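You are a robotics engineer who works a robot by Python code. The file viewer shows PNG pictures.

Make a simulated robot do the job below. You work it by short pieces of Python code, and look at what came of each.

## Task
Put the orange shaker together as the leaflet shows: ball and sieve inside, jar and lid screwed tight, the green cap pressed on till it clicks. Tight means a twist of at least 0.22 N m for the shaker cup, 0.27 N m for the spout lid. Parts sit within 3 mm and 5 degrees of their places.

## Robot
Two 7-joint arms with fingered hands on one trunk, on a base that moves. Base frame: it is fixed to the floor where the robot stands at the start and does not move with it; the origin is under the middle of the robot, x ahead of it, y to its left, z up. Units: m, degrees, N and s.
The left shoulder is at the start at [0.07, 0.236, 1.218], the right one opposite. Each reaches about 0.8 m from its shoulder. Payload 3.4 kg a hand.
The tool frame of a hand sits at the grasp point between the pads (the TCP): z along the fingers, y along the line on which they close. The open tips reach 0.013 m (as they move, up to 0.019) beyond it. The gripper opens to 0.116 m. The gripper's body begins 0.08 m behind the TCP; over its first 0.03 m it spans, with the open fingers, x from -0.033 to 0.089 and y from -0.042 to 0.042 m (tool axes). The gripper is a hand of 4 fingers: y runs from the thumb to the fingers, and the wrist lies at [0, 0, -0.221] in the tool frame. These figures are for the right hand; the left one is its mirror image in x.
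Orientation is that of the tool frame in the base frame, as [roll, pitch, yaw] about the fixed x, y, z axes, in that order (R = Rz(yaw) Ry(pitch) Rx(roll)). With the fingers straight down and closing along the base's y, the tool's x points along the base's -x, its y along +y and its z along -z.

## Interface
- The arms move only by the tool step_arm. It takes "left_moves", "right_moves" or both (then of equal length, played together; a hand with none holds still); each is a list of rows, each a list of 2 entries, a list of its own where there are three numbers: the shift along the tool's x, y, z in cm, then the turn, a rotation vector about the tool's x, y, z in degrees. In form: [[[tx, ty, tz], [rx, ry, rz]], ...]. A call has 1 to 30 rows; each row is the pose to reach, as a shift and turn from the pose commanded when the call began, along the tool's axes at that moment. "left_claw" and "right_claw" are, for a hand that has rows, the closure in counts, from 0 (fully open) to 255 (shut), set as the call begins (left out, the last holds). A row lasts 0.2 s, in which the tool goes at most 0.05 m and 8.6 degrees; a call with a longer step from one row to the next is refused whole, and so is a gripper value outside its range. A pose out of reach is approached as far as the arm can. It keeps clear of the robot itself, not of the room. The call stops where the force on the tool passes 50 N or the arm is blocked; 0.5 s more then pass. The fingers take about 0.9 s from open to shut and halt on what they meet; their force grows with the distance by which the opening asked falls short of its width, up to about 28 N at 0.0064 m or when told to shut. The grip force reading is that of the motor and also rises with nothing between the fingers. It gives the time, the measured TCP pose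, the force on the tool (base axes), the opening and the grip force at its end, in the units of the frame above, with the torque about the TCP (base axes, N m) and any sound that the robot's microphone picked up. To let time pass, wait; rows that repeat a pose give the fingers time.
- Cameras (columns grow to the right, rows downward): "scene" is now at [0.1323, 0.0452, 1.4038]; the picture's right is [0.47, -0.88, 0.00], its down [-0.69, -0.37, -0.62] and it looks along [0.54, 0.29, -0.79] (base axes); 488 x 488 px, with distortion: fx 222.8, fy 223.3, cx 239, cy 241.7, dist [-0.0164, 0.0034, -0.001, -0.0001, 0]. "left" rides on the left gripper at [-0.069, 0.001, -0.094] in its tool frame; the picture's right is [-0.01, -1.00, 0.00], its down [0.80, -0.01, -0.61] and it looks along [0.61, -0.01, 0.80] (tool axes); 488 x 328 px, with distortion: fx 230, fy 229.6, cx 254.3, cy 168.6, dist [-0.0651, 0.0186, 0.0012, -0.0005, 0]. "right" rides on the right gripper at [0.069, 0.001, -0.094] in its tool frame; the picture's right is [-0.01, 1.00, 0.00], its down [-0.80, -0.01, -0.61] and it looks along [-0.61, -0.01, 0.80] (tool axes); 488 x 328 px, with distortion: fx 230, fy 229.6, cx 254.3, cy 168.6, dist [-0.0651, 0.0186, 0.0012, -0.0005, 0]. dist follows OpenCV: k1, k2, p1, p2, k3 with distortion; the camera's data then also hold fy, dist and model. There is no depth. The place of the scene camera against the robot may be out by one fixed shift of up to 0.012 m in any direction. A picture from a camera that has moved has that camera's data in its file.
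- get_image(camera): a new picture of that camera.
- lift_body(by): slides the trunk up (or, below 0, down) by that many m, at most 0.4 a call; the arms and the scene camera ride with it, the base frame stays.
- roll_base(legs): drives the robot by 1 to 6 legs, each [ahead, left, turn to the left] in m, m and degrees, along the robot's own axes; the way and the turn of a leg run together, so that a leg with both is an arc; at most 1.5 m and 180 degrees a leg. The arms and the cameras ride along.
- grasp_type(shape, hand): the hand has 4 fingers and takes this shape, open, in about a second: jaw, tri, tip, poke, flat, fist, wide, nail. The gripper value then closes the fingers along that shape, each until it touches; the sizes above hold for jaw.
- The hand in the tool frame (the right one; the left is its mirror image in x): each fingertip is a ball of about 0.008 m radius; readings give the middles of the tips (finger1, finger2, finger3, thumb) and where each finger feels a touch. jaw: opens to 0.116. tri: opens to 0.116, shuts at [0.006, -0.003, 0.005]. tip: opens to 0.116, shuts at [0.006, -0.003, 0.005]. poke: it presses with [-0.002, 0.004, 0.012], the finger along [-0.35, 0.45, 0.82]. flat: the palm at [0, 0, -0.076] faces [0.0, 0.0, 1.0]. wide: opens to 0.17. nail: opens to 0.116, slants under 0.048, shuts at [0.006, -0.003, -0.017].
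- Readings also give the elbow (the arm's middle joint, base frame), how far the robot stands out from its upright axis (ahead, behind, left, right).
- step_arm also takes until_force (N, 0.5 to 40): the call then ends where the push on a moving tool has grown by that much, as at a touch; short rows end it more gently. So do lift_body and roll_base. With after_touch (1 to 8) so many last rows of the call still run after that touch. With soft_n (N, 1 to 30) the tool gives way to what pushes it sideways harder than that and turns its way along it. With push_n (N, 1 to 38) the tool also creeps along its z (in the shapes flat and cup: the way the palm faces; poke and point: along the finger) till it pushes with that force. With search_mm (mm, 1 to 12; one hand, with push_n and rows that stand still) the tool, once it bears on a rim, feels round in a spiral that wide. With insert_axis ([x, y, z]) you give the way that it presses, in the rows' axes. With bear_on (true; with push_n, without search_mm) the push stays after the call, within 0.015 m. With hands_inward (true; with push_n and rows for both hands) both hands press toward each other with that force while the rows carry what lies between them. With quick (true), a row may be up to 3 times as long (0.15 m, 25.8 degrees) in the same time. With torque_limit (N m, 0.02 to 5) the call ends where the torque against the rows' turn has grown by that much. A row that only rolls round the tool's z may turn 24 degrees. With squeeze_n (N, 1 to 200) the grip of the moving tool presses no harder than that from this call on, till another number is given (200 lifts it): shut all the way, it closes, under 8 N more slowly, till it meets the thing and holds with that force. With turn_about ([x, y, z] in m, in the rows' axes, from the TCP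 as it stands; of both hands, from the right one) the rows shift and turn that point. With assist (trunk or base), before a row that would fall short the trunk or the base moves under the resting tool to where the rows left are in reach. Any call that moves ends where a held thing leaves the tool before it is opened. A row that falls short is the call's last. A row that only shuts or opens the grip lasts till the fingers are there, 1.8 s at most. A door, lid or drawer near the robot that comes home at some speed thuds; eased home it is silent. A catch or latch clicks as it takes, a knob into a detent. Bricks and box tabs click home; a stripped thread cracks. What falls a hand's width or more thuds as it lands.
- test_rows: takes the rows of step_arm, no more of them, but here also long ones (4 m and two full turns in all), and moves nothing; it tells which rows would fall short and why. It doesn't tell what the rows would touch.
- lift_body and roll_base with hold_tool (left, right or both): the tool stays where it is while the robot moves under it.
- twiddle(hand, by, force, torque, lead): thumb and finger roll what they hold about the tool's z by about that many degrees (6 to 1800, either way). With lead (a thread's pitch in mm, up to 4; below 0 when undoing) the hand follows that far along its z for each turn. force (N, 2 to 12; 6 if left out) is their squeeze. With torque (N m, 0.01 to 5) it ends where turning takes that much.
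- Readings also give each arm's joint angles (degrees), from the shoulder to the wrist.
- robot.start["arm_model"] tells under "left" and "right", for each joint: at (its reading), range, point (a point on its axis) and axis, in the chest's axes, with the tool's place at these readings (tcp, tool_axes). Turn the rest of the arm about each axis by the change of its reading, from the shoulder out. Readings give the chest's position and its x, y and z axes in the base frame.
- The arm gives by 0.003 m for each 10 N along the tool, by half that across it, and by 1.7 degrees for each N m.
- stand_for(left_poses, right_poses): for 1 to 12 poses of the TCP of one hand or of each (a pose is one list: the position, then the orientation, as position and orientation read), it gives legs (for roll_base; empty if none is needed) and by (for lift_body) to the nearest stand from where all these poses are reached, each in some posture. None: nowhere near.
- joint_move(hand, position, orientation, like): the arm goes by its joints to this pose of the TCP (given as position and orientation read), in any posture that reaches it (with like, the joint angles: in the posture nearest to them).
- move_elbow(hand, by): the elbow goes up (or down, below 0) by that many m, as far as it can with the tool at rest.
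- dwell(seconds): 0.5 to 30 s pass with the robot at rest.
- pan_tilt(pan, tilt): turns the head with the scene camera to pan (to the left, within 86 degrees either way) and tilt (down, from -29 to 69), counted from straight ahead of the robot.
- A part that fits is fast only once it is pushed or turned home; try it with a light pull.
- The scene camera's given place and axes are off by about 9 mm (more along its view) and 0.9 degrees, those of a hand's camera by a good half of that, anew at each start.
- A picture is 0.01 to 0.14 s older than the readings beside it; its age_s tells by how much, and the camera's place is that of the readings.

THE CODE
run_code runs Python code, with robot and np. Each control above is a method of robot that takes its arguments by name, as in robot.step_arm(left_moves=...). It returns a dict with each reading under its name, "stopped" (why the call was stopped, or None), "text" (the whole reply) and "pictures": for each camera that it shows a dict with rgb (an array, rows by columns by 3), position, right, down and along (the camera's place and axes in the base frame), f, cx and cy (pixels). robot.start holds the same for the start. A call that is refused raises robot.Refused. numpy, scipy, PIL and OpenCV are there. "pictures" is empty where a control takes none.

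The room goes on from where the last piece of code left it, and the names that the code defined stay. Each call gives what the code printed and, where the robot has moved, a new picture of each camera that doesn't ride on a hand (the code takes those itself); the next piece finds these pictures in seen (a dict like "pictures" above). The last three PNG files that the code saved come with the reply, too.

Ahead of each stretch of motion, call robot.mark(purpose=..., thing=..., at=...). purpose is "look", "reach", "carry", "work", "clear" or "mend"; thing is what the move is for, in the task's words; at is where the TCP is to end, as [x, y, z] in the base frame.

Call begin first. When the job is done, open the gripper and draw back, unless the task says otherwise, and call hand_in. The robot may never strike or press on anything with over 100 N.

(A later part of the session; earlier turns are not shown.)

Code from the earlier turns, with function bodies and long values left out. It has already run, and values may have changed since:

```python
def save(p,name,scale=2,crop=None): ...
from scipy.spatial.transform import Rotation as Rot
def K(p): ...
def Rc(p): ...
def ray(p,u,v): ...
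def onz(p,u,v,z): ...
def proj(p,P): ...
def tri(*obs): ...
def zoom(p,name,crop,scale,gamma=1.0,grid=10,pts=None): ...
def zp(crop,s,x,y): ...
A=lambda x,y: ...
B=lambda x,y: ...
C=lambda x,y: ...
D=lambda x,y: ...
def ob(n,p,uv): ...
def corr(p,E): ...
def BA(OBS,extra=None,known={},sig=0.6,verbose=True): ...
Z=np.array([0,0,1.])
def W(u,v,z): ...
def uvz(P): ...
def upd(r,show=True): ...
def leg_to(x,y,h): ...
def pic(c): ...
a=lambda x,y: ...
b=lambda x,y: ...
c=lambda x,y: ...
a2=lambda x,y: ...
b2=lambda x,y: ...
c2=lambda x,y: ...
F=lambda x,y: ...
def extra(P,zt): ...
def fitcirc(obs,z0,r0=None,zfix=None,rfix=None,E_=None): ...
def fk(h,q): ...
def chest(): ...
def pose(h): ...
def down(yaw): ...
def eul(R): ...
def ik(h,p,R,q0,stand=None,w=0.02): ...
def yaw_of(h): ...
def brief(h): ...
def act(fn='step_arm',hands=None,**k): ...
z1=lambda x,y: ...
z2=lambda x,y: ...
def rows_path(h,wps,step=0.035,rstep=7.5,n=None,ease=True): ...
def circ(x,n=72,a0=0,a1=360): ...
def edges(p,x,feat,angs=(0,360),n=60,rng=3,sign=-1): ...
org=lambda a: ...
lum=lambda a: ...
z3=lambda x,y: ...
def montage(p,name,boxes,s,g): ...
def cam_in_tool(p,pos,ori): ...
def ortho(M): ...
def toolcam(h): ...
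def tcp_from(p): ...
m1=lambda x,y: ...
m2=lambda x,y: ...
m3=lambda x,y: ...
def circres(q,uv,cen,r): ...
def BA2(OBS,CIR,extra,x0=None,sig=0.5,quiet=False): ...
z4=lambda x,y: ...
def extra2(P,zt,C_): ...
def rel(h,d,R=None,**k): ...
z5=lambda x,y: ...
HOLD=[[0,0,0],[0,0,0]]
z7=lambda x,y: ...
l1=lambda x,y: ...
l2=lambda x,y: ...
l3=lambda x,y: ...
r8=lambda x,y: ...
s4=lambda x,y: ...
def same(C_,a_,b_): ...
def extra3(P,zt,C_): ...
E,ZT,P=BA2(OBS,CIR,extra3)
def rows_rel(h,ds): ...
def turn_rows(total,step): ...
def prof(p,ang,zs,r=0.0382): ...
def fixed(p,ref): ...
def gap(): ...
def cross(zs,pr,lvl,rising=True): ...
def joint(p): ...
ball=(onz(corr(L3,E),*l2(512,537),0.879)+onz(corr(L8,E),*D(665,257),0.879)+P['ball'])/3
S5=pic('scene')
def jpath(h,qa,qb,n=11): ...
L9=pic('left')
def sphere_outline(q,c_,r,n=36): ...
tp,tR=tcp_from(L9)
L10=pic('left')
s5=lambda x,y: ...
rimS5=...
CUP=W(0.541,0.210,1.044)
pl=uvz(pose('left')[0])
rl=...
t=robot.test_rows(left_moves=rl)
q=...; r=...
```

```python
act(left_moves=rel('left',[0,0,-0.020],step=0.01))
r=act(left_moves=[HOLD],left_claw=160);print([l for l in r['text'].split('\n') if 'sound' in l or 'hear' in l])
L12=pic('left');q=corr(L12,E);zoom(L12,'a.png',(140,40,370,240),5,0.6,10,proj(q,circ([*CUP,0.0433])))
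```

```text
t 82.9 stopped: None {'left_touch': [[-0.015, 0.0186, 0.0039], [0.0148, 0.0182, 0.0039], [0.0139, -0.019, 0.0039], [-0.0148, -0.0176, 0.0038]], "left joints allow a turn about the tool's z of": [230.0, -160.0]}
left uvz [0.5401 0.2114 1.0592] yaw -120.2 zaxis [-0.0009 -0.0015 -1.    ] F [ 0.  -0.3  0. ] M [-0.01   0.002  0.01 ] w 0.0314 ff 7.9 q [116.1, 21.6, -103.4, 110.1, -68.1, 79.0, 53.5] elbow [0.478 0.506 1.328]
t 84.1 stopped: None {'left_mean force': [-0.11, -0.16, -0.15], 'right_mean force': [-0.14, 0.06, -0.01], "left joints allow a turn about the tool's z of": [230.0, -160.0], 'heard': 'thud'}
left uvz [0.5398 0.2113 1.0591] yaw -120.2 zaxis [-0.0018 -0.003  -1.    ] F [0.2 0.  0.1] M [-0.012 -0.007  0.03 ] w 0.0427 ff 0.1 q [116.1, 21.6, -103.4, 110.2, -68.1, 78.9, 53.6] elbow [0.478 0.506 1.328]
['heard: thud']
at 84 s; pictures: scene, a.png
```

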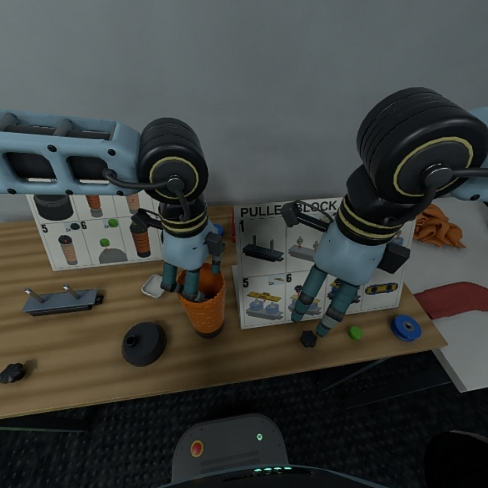

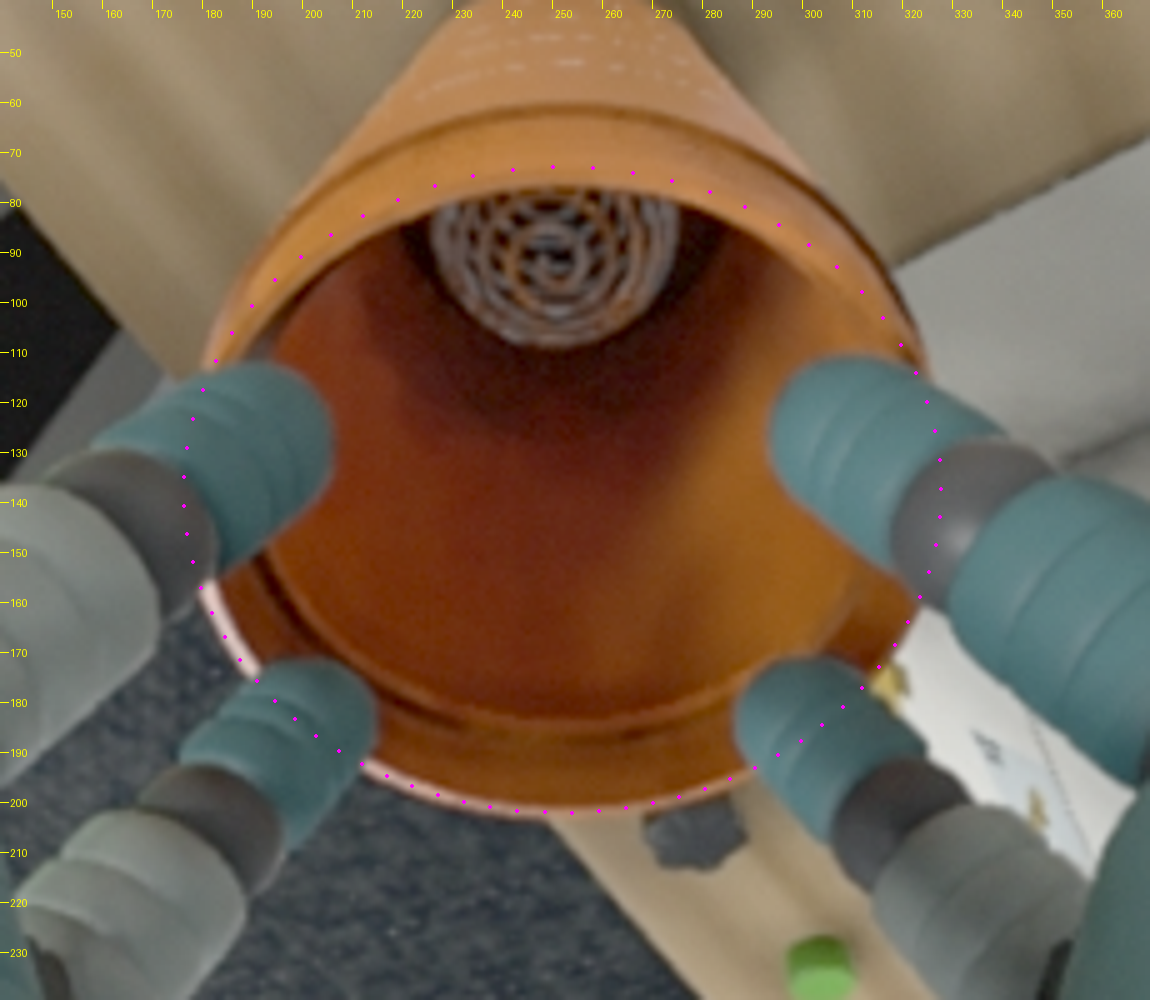

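```python
S6=pic('scene');q=corr(S6,E)
pts=[]
for h in('left','right'):
    p,R=pose(h)
    for zt in(-0.10,-0.13,-0.16):
        for yt in(-0.04,-0.06,-0.08): pts.append(p+R.apply([0,yt,zt]))
zoom(S6,'a.png',(110,100,450,350),3.6,0.6,20,proj(q,pts))
l12=lambda x,y:zp((140,40),5,x,y)
rimL12=[l12(*q_) for q_ in[(200,592),(250,680),(365,778),(470,812),(560,820),(660,808),(755,770),(880,672),(918,610),(555,168),(400,205),(720,205)]]
rim=fitcirc([(L12,rimL12)],1.044,rfix=0.0433)
print('inner');fitcirc([(L12,[l12(*q_) for q_ in[(217,585),(262,668),(372,762),(470,798),(560,806),(660,795),(555,186),(400,226),(720,222),(300,302),(830,292)]])],1.044,zfix=rim[2])
print('ledge');fitcirc([(L12,[l12(*q_) for q_ in[(272,550),(300,605),(400,685),(480,710),(560,716),(650,708),(720,682),(810,620),(840,580)]])],1.034)
print(uvz(tcp_from(L12)[0]))
```

```text
c [0.4727 0.3361 1.045 ] uvz [0.5407 0.2099 1.045 ] r 0.0433 rms px 0.48 sd [0.0002 0.0002 0.0003 9.    ]
inner
c [0.4733 0.3362 1.045 ] uvz [0.5414 0.2098 1.045 ] r 0.0412 rms px 0.57 sd [0.0002 0.0002 9.     0.0001]
ledge
c [0.4919 0.4025 1.1472] uvz [0.5756 0.2696 1.1472] r 0.0026 rms px 0.49 sd [0. 0. 0. 0.]
[0.5408 0.212  1.0596]
at 84 s; pictures: a.png
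```

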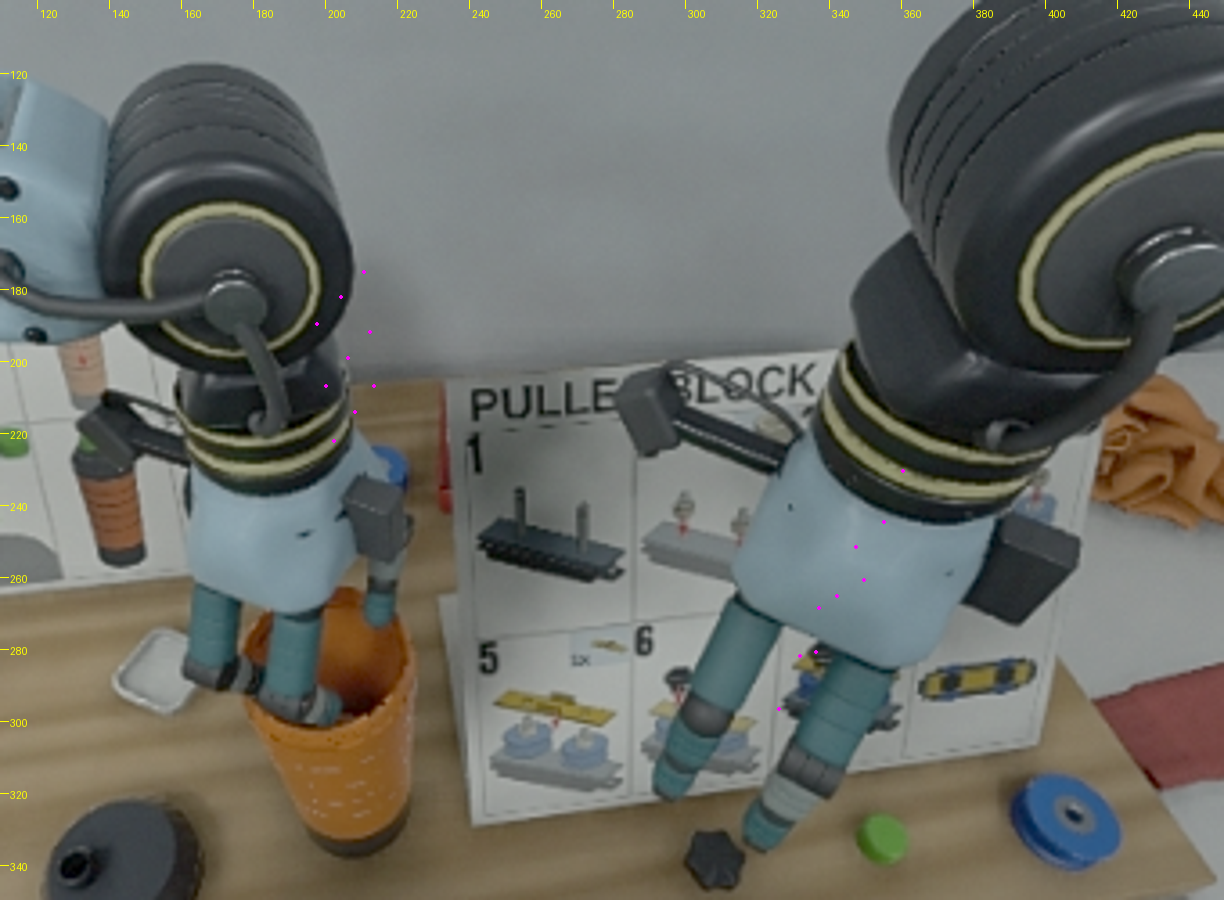

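```python
def tilted(yaw,tilt): return down(yaw)*Rot.from_euler('y',tilt,degrees=True)
print(uvz(tilted(215,10).apply([0,0,1])),uvz(tilted(215,10).apply([-1,0,0])))
SV=W(0.6655,0.224,0.877)
robot.mark(purpose='reach',thing='sieve',at=SV.tolist())
rl=rows_path('left',[(W(0.555,0.225,1.085),tilted(237,1)),(W(0.61,0.26,1.085),tilted(228,5))],step=0.025)
act(left_moves=rl)
act('grasp_type',shape='tip',hand='left')
rl=rows_path('left',[(W(0.665,0.262,1.05),tilted(219,9)),(W(0.675,0.245,0.98),tilted(215,10)),(W(0.671,0.228,0.93),tilted(215,10))],step=0.025)
t=robot.test_rows(left_moves=rl);print(len(rl),t['text'])
```

```text
[-0.1422 -0.0996 -0.9848] [ 0.8067  0.5649 -0.1736]
t 85.8 stopped: None {"left joints allow a turn about the tool's z of": [200.0, -170.0]}
left uvz [0.6111 0.2608 1.0864] yaw -132.0 zaxis [-0.0597 -0.0611 -0.9963] F [-0.8  0.8  0.3] M [-0.012 -0.007 -0.01 ] w 0.0435 ff 0.1 q [113.3, 29.1, -102.0, 97.4, -65.5, 85.3, 23.4] elbow [0.472 0.542 1.31 ]
t 86.7 stopped: None {}
left uvz [0.6113 0.2606 1.0864] yaw -132.0 zaxis [-0.056  -0.0622 -0.9965] F [ 0.2 -0.3  0.5] M [-0.012 -0.007  0.01 ] w 0.1152 ff 0.0 q [113.3, 29.1, -102.0, 97.4, -65.6, 85.3, 23.5] elbow [0.472 0.541 1.314]
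8 every row is in reach
left fingertips at the last pose, as now bent (base frame): [[0.556, 0.441, 0.921], [0.532, 0.413, 0.928], [0.63, 0.328, 0.927], [0.655, 0.355, 0.921]]
at 87 s; pictures: scene
```

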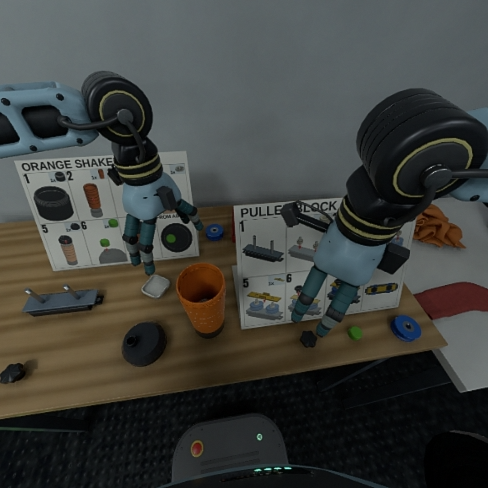

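```python
r=act(left_moves=rl,left_claw=190);print(r['left_fingertips'])
L13=pic('left');q=corr(L13,E);zoom(L13,'a.png',(0,0,488,328),2.5,0.9,50)
zoom(L13,'b.png',(170,40,330,190),7,1.2,10,list(proj(q,circ([*P['sieve'],0.0405])))+list(proj(q,P['peg'])))
```

```text
t 88.9 stopped: None {"left joints allow a turn about the tool's z of": [170.0, -180.0]}
left uvz [0.67   0.2292 0.9292] yaw -145.1 zaxis [-0.1474 -0.0922 -0.9848] F [ 0.1 -0.7  1.1] M [ 0.029 -0.007 -0.03 ] w 0.0294 ff 0.1 q [92.2, 15.1, -106.3, 72.1, -72.9, 76.1, -1.7] elbow [0.506 0.477 1.22 ]
[[-0.0192, 0.0224, 0.0046], [0.0193, 0.0224, 0.0049], [0.0192, -0.0226, 0.0051], [-0.0192, -0.0231, 0.0051]]
at 89 s; pictures: scene, a.png, b.png
```

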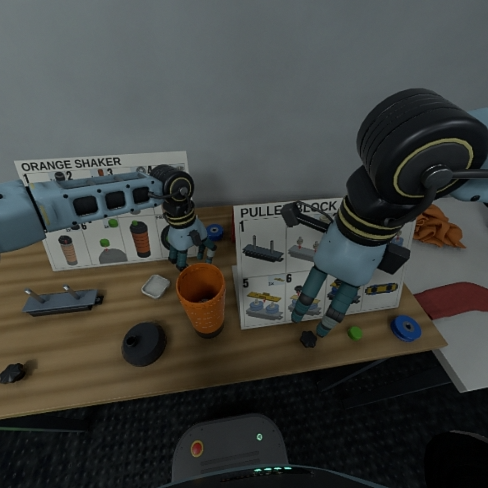

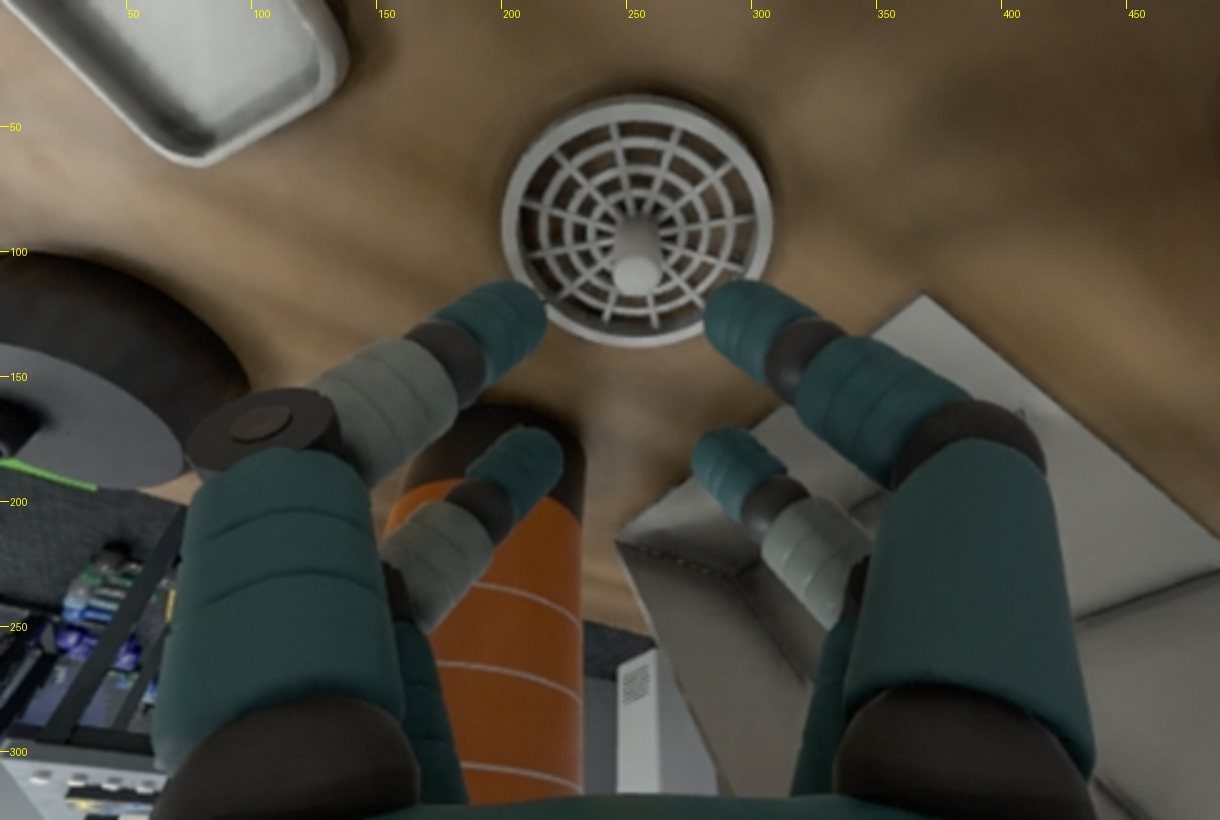

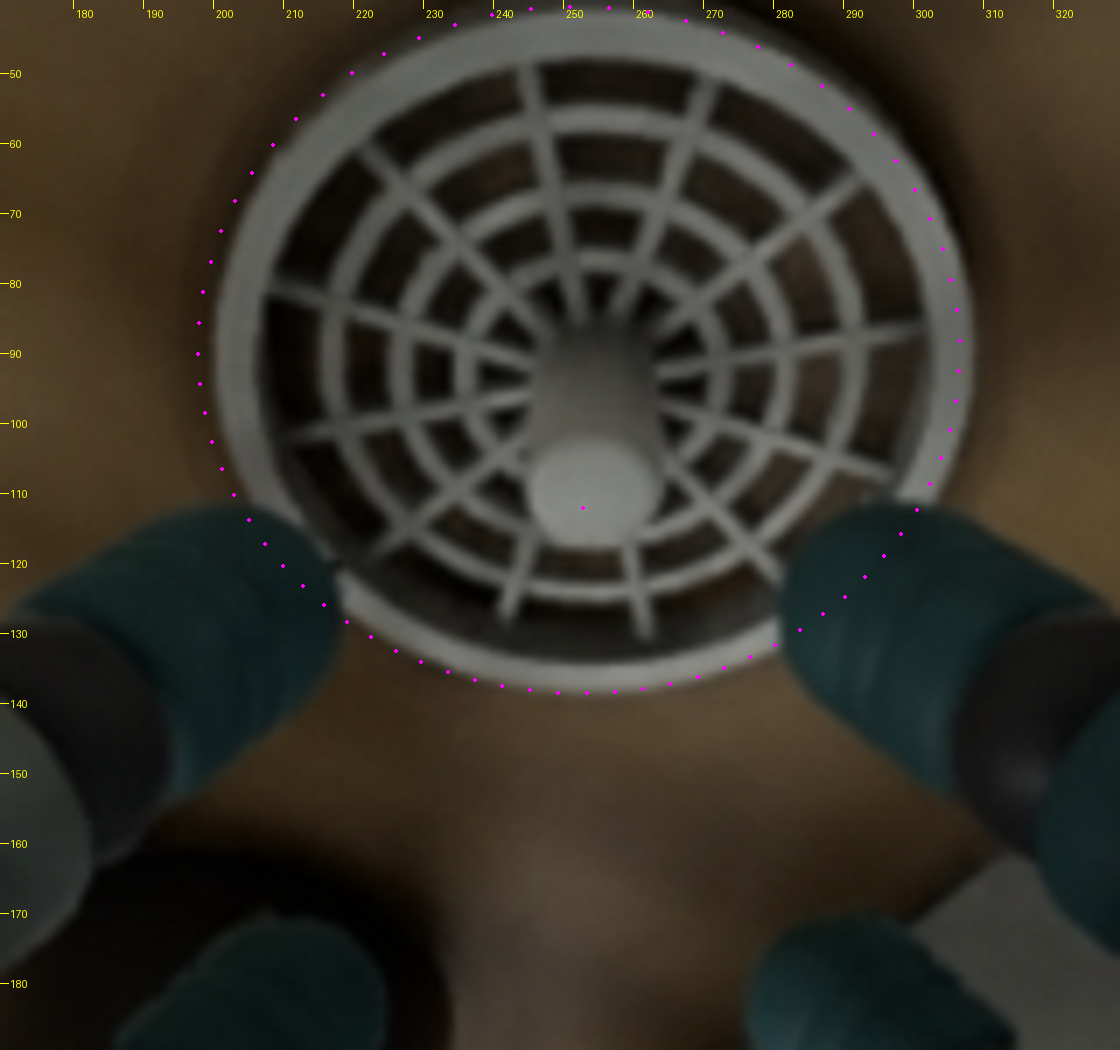

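```python
l13=lambda x,y:zp((170,40),7,x,y)
sv=fitcirc([(L13,[l13(*q_) for q_ in[(215,355),(228,460),(350,610),(450,670),(590,694),(720,672),(775,645),(945,470),(973,350)]])],0.857,zfix=0.857)
svi=fitcirc([(L13,[l13(*q_) for q_ in[(255,350),(300,215),(420,100),(590,58),(760,98),(890,215),(935,350),(590,663),(450,637),(720,640)]])],0.857,zfix=0.857)
o,d_=ray(corr(L13,E),*l13(593,492));ax=(sv[:2]+svi[:2])/2;t_=((ax-o[:2])@d_[:2])/(d_[:2]@d_[:2]);pegtop=o+d_*t_;print('peg top',uvz(pegtop),'r',(663-525)/7/2/230*t_)
tp,tR=tcp_from(L13);print('tcp cam',uvz(tp),'read',uvz(pose('left')[0]))
Rg=tilted(215,15);PIN=np.array([-0.019,0,0.005])
tgt=np.array([ax[0],ax[1],pegtop[2]-0.007])-Rg.apply(PIN)
off=pose('left')[0]-tp
rl=rows_path('left',[(tgt+off+Z*0.025,Rg),(tgt+off,Rg)],step=0.012)
print(uvz(tgt),robot.test_rows(left_moves=rl)['text'])
```

```text
c [0.591  0.3795 0.857 ] uvz [0.666  0.2229 0.857 ] r 0.0405 rms px 0.36 sd [0.0003 0.0003 9.     0.0002]
c [0.5912 0.3793 0.857 ] uvz [0.6662 0.2227 0.857 ] r 0.0361 rms px 0.23 sd [0.0002 0.0002 9.     0.0002]
peg top [0.666  0.2229 0.8738] r 0.0071340982308266045
tcp cam [0.6683 0.2274 0.9306] read [0.67   0.2292 0.9292]
[0.6521 0.213  0.8766] every row is in reach
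left fingertips at the last pose, as now bent (base frame): [[0.576, 0.395, 0.865], [0.552, 0.367, 0.875], [0.587, 0.337, 0.875], [0.61, 0.365, 0.865]]
at 89 s; pictures: scene
```

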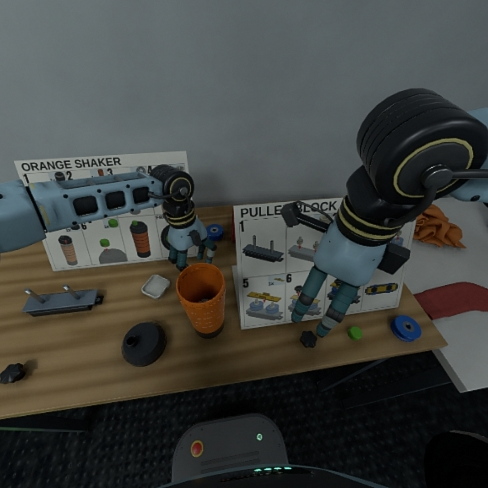

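```python
tgt=tgt+Z*0.0015
rl=rows_path('left',[(tgt+off+Z*0.025,Rg),(tgt+off,Rg)],step=0.012)
act(left_moves=rl)
L14=pic('left');q=corr(L14,E);tp,tR=tcp_from(L14)
zoom(L14,'a.png',(150,40,350,220),6,1.0,10,list(proj(q,circ([*ax,0.857,0.0405])))+list(proj(q,circ([*pegtop,0.007],12)))+list(proj(q,tp+tR.apply(PIN))))
print('pinch',uvz(tp+tR.apply(PIN)))
```

```text
t 90.7 stopped: None {"left joints allow a turn about the tool's z of": [160.0, -190.0]}
left uvz [0.6543 0.2124 0.8757] yaw -144.9 zaxis [-0.2097 -0.1517 -0.9659] F [ 0.4 -0.6 -0.7] M [-0.034 -0.012  0.02 ] w 0.0294 ff 0.0 q [84.8, 12.8, -106.4, 67.3, -72.3, 72.0, -4.8] elbow [0.509 0.468 1.187]
pinch [0.6699 0.223  0.8677]
at 91 s; pictures: scene, a.png
```

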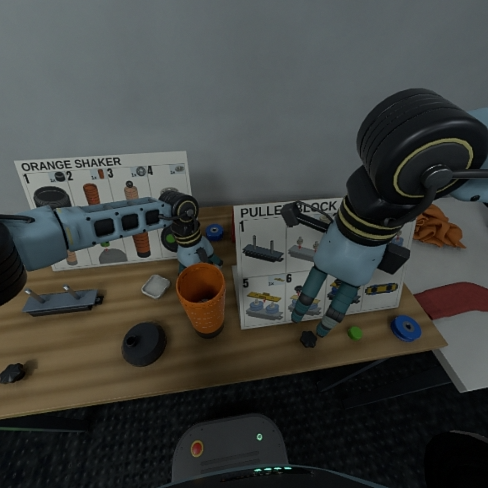

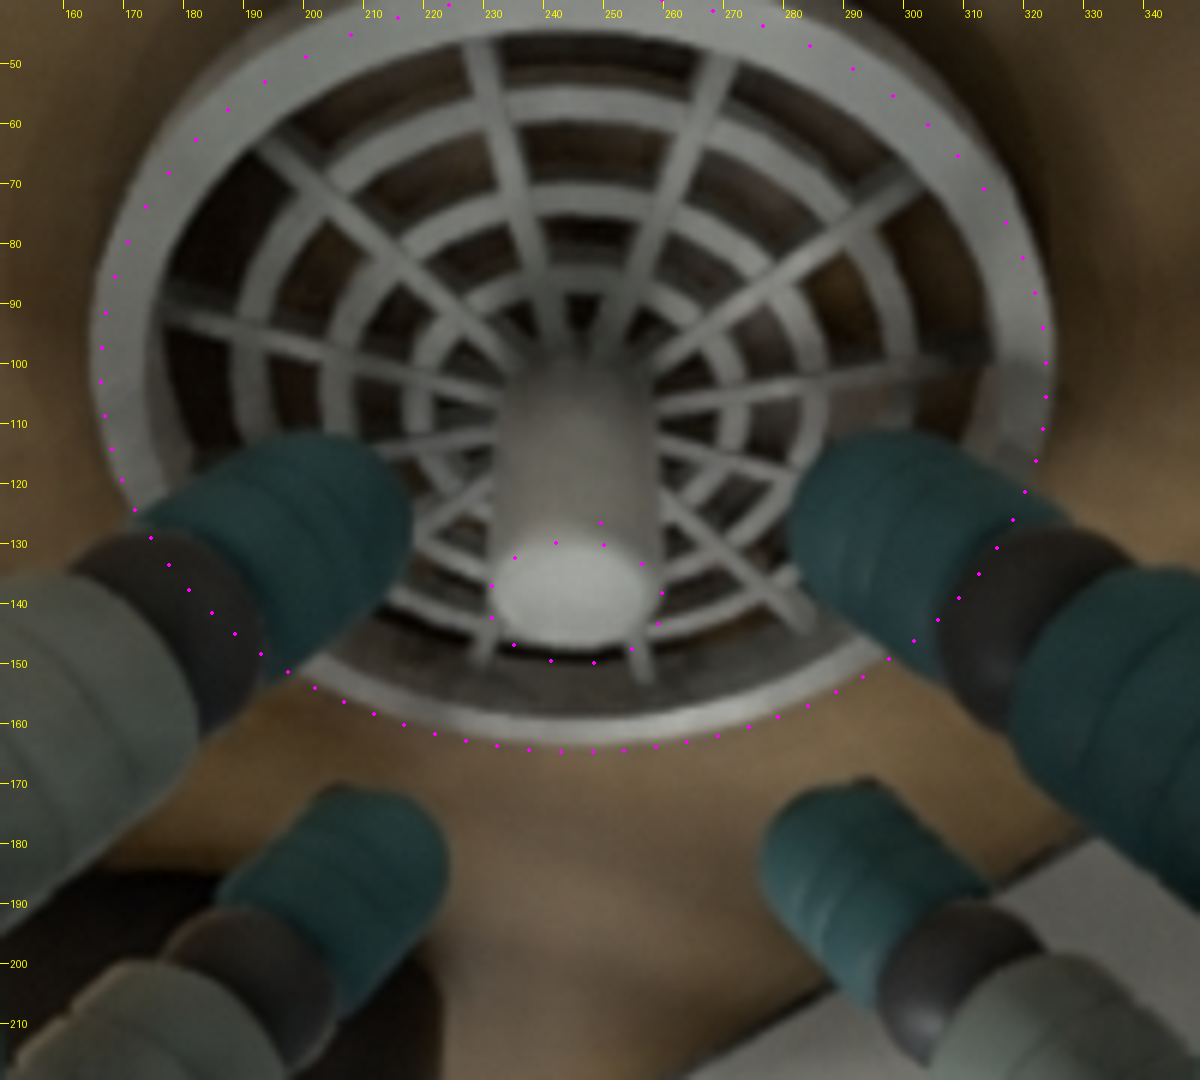

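```python
l14=lambda x,y:zp((150,40),6,x,y)
s2=fitcirc([(L14,[l14(*q_) for q_ in[(89,345),(100,440),(130,505),(310,680),(430,727),(580,745),(720,728),(870,665),(1030,485),(1056,350),(1030,240),(120,230)]])],0.857,rfix=0.0405)
s3=fitcirc([(L14,[l14(*q_) for q_ in[(146,350),(175,220),(270,115),(420,45),(570,29),(740,52),(880,120),(975,230),(1000,355),(580,717),(440,700),(720,700)]])],0.857,rfix=0.0361)
ax=(s2[:2]+s3[:2])/2
o,d_=ray(corr(L14,E),*l14(575,593));t_=((ax-o[:2])@d_[:2])/(d_[:2]@d_[:2]);pegtop=o+d_*t_;print('peg top',uvz(pegtop))
pin=tp+tR.apply(PIN);dd=np.array([ax[0]-pin[0],ax[1]-pin[1],0]);print('shift',uvz(dd),tR.inv().apply(dd),'pinch below top',pegtop[2]-pin[2],'over ring',pin[2]-s2[2])
```

```text
c [0.5924 0.381  0.8578] uvz [0.6678 0.224  0.8578] r 0.0405 rms px 0.3 sd [0.0002 0.0002 0.0002 9.    ]
c [0.5932 0.3818 0.8584] uvz [0.6687 0.2246 0.8584] r 0.0361 rms px 0.65 sd [0.0001 0.0002 0.0003 9.    ]
peg top [0.6682 0.2244 0.875 ]
shift [-0.0016  0.0013  0.    ] [0.0006 0.002  0.0001] pinch below top 0.007372930888581264 over ring 0.009908273479766194
at 91 s; pictures: none, as the robot has not moved
```

```python
act(left_moves=rows_rel('left',[dd+Z*0.0005]))
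r=act(left_moves=[HOLD],left_claw=255,squeeze_n=10);print(r.get('left_touch'),r['left_fingertips'])
L15=pic('left');zoom(L15,'a.png',(150,20,350,220),5,1.0,10)
```

```text
t 91.3 stopped: None {"left joints allow a turn about the tool's z of": [160.0, -190.0]}
left uvz [0.6529 0.215  0.8769] yaw -144.9 zaxis [-0.2064 -0.1536 -0.9664] F [-0.9  0.1 -0.3] M [ 0.    0.   -0.02] w 0.0294 ff 0.3 q [84.9, 13.4, -106.5, 68.2, -72.4, 71.8, -4.4] elbow [0.507 0.471 1.185]
t 92.7 stopped: None {'left_mean force': [0.02, 0.17, -0.18], 'left_touch': [[-0.0181, 0.0073, 0.0051], None, None, [-0.0187, -0.0069, 0.0034]], 'right_mean force': [-0.13, -0.08, -0.07], "left joints allow a turn about the tool's z of": [160.0, -190.0]}
left uvz [0.653  0.2152 0.8768] yaw -144.8 zaxis [-0.2071 -0.1525 -0.9664] F [-0.5  0.5 -0.2] M [-0.01   0.002  0.   ] w 0.0052 ff 9.8 q [84.9, 13.4, -106.5, 68.2, -72.4, 71.8, -4.4] elbow [0.507 0.471 1.185]
[[-0.0181, 0.0073, 0.0051], None, None, [-0.0187, -0.0069, 0.0034]] [[-0.0189, 0.0118, 0.0047], [0.0195, 0.0062, 0.0047], [0.0188, -0.0056, 0.003], [-0.0184, -0.0127, 0.0035]]
at 93 s; pictures: scene, a.png
```

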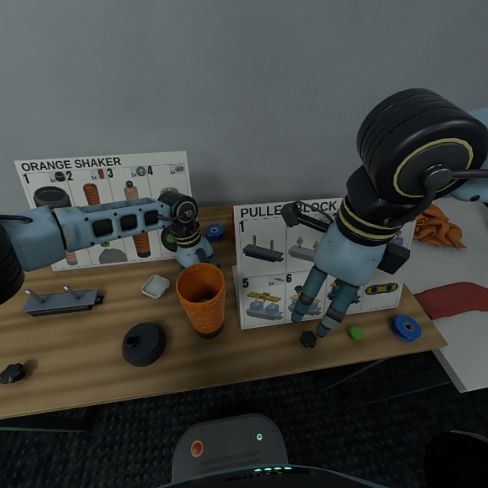

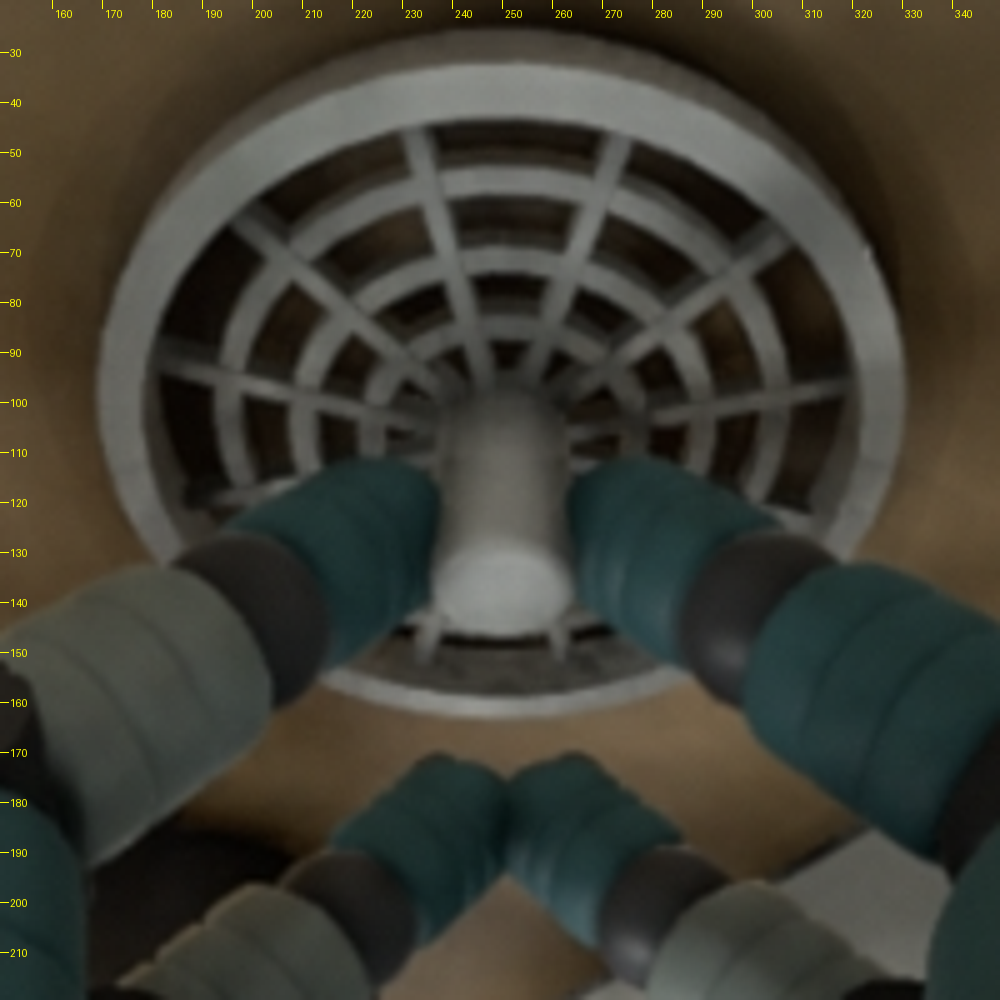

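```python
CUP=W(0.541,0.210,1.045)
def pinw(u,v,z,yaw): R=tilted(yaw,15);return (W(u,v,z)-R.apply(PIN),R)
robot.mark(purpose='carry',thing='sieve',at=pinw(0.541,0.21,1.051,235)[0].tolist())
rl=rows_path('left',[pinw(0.669,0.227,0.90,215),pinw(0.678,0.25,0.99,216),pinw(0.66,0.265,1.07,221),pinw(0.595,0.24,1.088,230),pinw(0.541,0.210,1.078,235)],step=0.025)
t=robot.test_rows(left_moves=rl);print(len(rl),t['text'])
if 'every row' in t['text']:
    r=act(left_moves=rl);print(r.get('left_touch'))
    L16=pic('left');q=corr(L16,E);zoom(L16,'a.png',(150,0,350,200),6,0.8,10,proj(q,circ([*CUP,0.0433])))
    S7=pic('scene');zoom(S7,'b.png',(160,230,250,320),12,0.8,10)
```

```text
14 every row is in reach
left fingertips at the last pose, as now bent (base frame): [[0.462, 0.34, 1.078], [0.454, 0.304, 1.089], [0.466, 0.3, 1.089], [0.484, 0.332, 1.079]]
t 96.1 stopped: None {'left_touch': [[-0.0184, 0.0073, 0.0047], None, None, [-0.019, -0.0074, 0.0041]], "left joints allow a turn about the tool's z of": [220.0, -180.0]}
left uvz [0.5323 0.1942 1.0895] yaw -125.1 zaxis [-0.1493 -0.2155 -0.965 ] F [ 0.4 -0.2 -0.3] M [-0.002 -0.01  -0.02 ] w 0.0055 ff 9.8 q [112.8, 27.8, -97.8, 108.0, -58.8, 76.4, 41.7] elbow [0.475 0.536 1.31 ]
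[[-0.0184, 0.0073, 0.0047], None, None, [-0.019, -0.0074, 0.0041]]
at 96 s; pictures: scene, a.png, b.png
```

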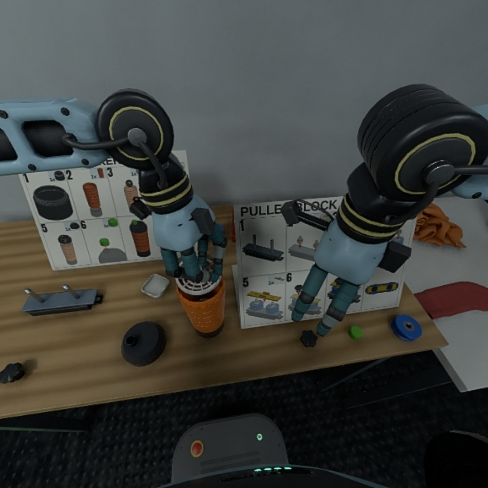

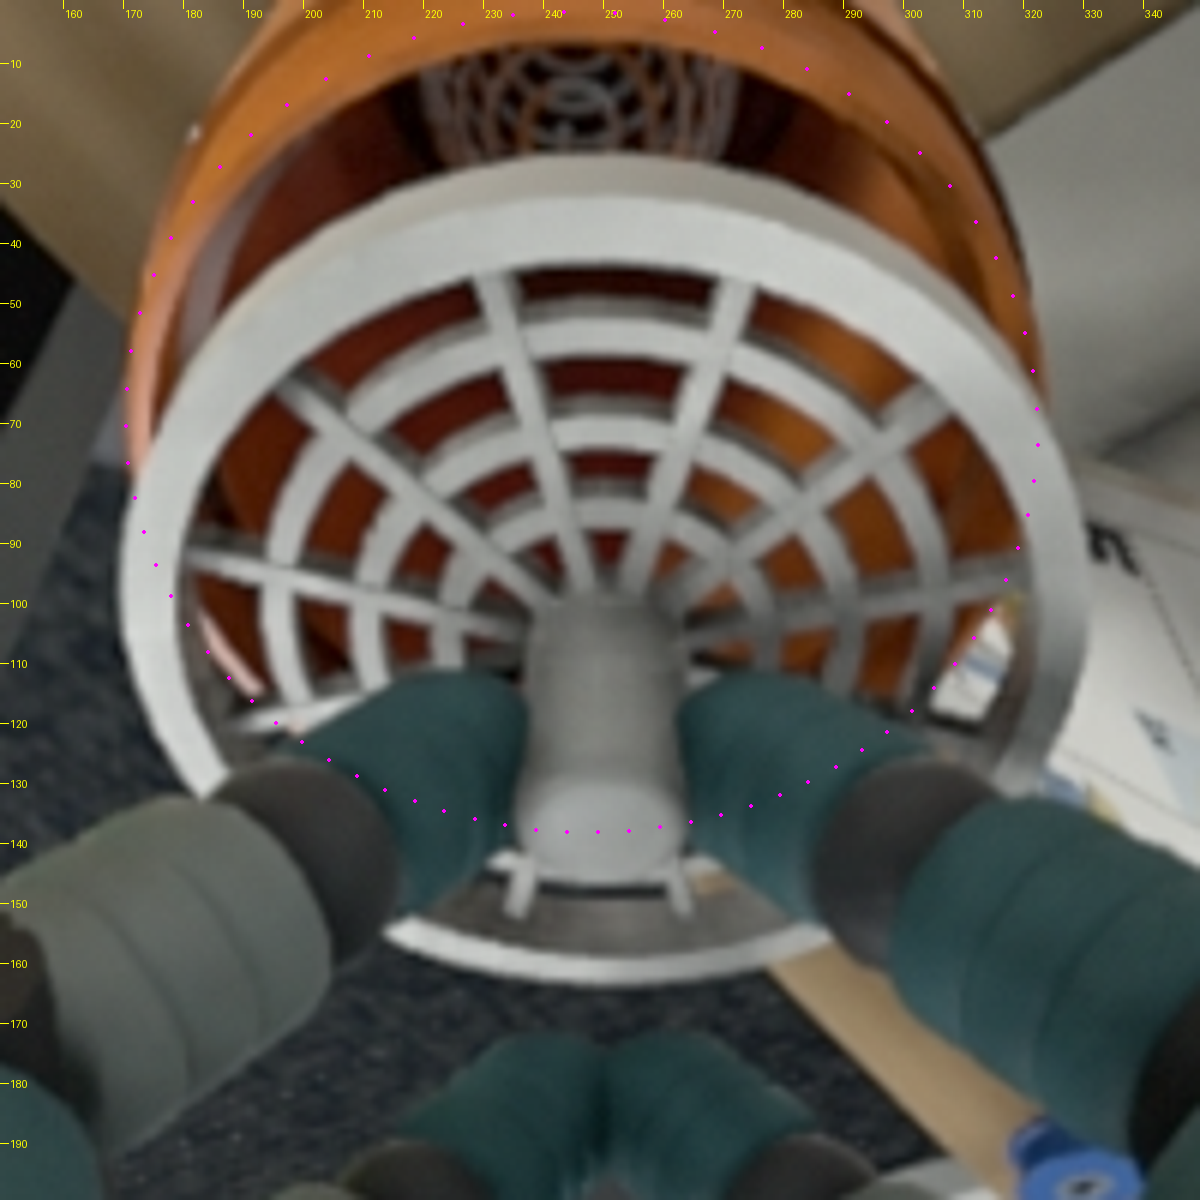

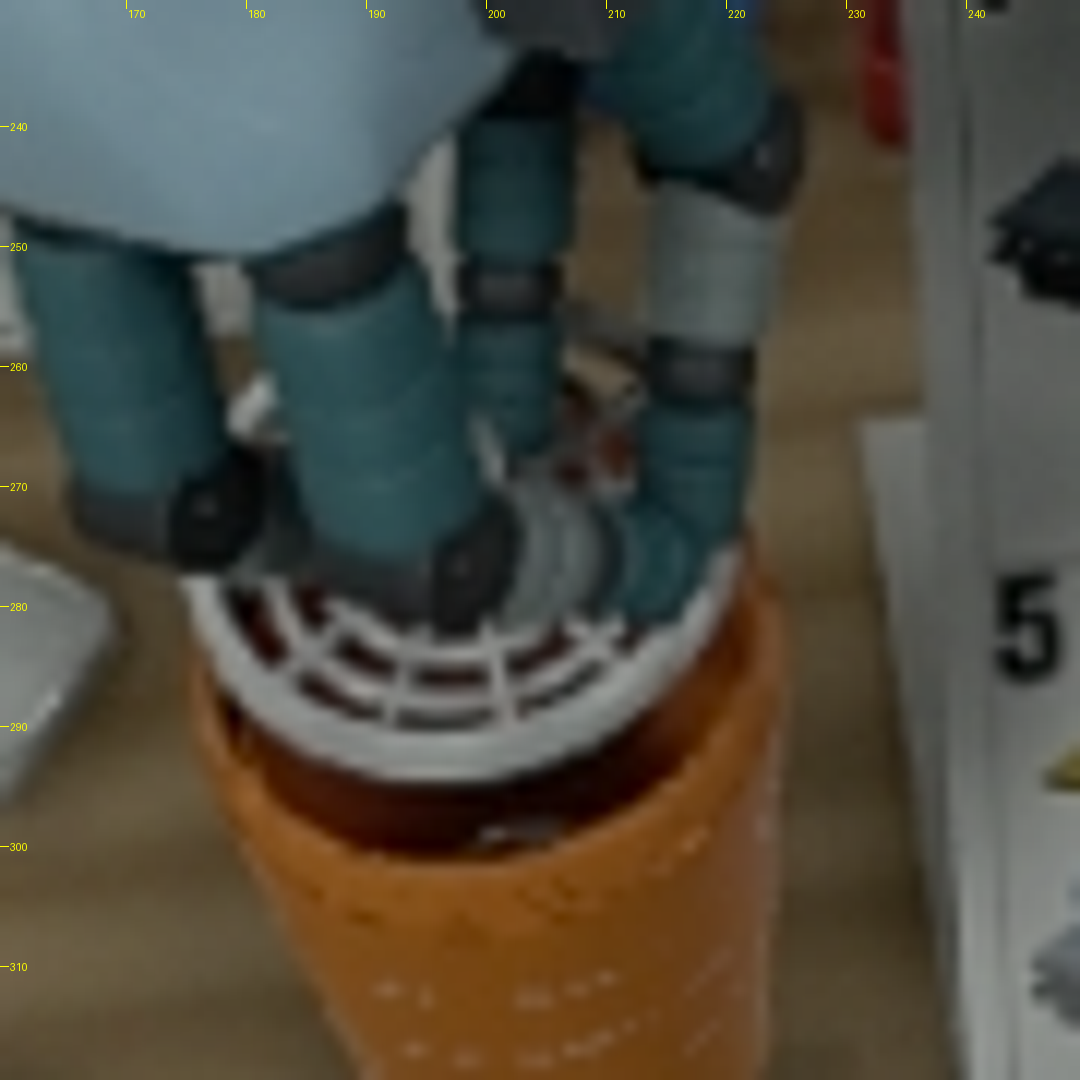

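```python
l16=lambda x,y:zp((150,0),6,x,y)
rimo=[l16(*q_) for q_ in[(127,400),(130,450),(205,675),(250,705),(1050,420),(935,700),(1000,600)]]
rimi=[l16(*q_) for q_ in[(152,410),(165,320),(215,210),(310,120),(440,58),(580,38),(720,55),(850,115),(950,205)]]
ci=fitcirc([(L16,rimi+[l16(200,615),l16(262,688)])],1.045,rfix=0.0412);ci2=fitcirc([(L16,rimi)],1.045,rfix=0.0412,zfix=1.045);co=fitcirc([(L16,rimo)],1.045,rfix=0.0433)
so=fitcirc([(L16,[l16(*q_) for q_ in[(118,590),(135,695),(200,797),(385,935),(480,968),(610,986),(740,966),(1050,745),(1087,590),(1060,455),(600,195),(440,222),(780,225),(150,455)]])],1.068,rfix=0.0405)
si=fitcirc([(L16,[l16(*q_) for q_ in[(177,590),(215,455),(310,345),(450,282),(600,262),(770,288),(900,355),(995,460),(1030,590),(600,955),(470,938),(740,938)]])],1.068,rfix=0.0361)
tp,tR=tcp_from(L16);print('pinch',uvz(tp+tR.apply(PIN)))
s7=lambda x,y:zp((160,230),12,x,y)
fitcirc([(S7,[s7(*q_) for q_ in[(205,620),(260,700),(350,752),(450,762),(560,725),(660,650),(735,555)]])],1.068,rfix=0.0405,zfix=so[2])
fitcirc([(S7,[s7(*q_) for q_ in[(215,720),(270,805),(360,852),(460,860),(570,835),(680,765),(745,680)]])],1.045,rfix=0.0412,zfix=1.045)
```

```text
c [0.474  0.3371 1.0469] uvz [0.5422 0.2105 1.0469] r 0.0412 rms px 0.3 sd [0.0002 0.0002 0.0007 9.    ]
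c [0.4737 0.3368 1.045 ] uvz [0.5418 0.2103 1.045 ] r 0.0412 rms px 0.4 sd [0.0002 0.0001 9.     9.    ]
c [0.4732 0.3362 1.0466] uvz [0.5412 0.2098 1.0466] r 0.0433 rms px 0.83 sd [0.0002 0.0004 0.0004 9.    ]
c [0.4748 0.3353 1.0701] uvz [0.5425 0.2086 1.0701] r 0.0405 rms px 0.38 sd [0.0001 0.0001 0.0002 9.    ]
c [0.4748 0.3358 1.0703] uvz [0.5427 0.2091 1.0703] r 0.0361 rms px 0.36 sd [0.0001 0.0002 0.0003 9.    ]
pinch [0.5424 0.2093 1.0798]
c [0.4743 0.3357 1.0701] uvz [0.5422 0.2091 1.0701] r 0.0405 rms px 0.58 sd [0.0005 0.0005 9.     9.    ]
c [0.4716 0.3355 1.045 ] uvz [0.5395 0.2095 1.045 ] r 0.0412 rms px 0.36 sd [0.0005 0.0005 9.     9.    ]
at 96 s; pictures: none, as the robot has not moved
```

```python
d=W(-0.001,0.0012,0);z_before=pose('left')[0][2]
ds=[d*0.7-Z*0.005,d-Z*0.010,d-Z*0.014]+[d-Z*z for z in np.arange(0.016,0.0331,0.0015)]
r=act(left_moves=rows_rel('left',ds),until_force=2)
print('down',z_before-pose('left')[0][2],r.get('left_touch'))
L17=pic('left');zoom(L17,'a.png',(140,0,360,200),5.5,0.8,10)
S8=pic('scene');zoom(S8,'b.png',(160,230,250,320),10,0.8,10)
```

```text
t 99.6 stopped: stopped in row 15 (left hand): the force on the tool changed by as much as was asked; the commanded pose now lies on the row's line, as far along as the tool got {'left_touch': [[-0.0178, 0.0065, 0.0048], None, None, [-0.0195, -0.0071, 0.0045]], "left joints allow a turn about the tool's z of": [220.0, -170.0], 'stopped in row 15 (left hand)': "the force on the tool changed by as much as was asked; the commanded pose now lies on the row's line, as far along as the tool got"}
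left uvz [0.5312 0.1963 1.0594] yaw -125.0 zaxis [-0.1499 -0.2172 -0.9646] F [ 0.  -0.6  0.8] M [0.012 0.007 0.02 ] w 0.0056 ff 10.3 q [110.2, 28.2, -100.1, 110.0, -62.1, 73.2, 42.0] elbow [0.478 0.538 1.297]
down 0.030100000000000016 [[-0.0178, 0.0065, 0.0048], None, None, [-0.0195, -0.0071, 0.0045]]
at 100 s; pictures: scene, a.png, b.png
```

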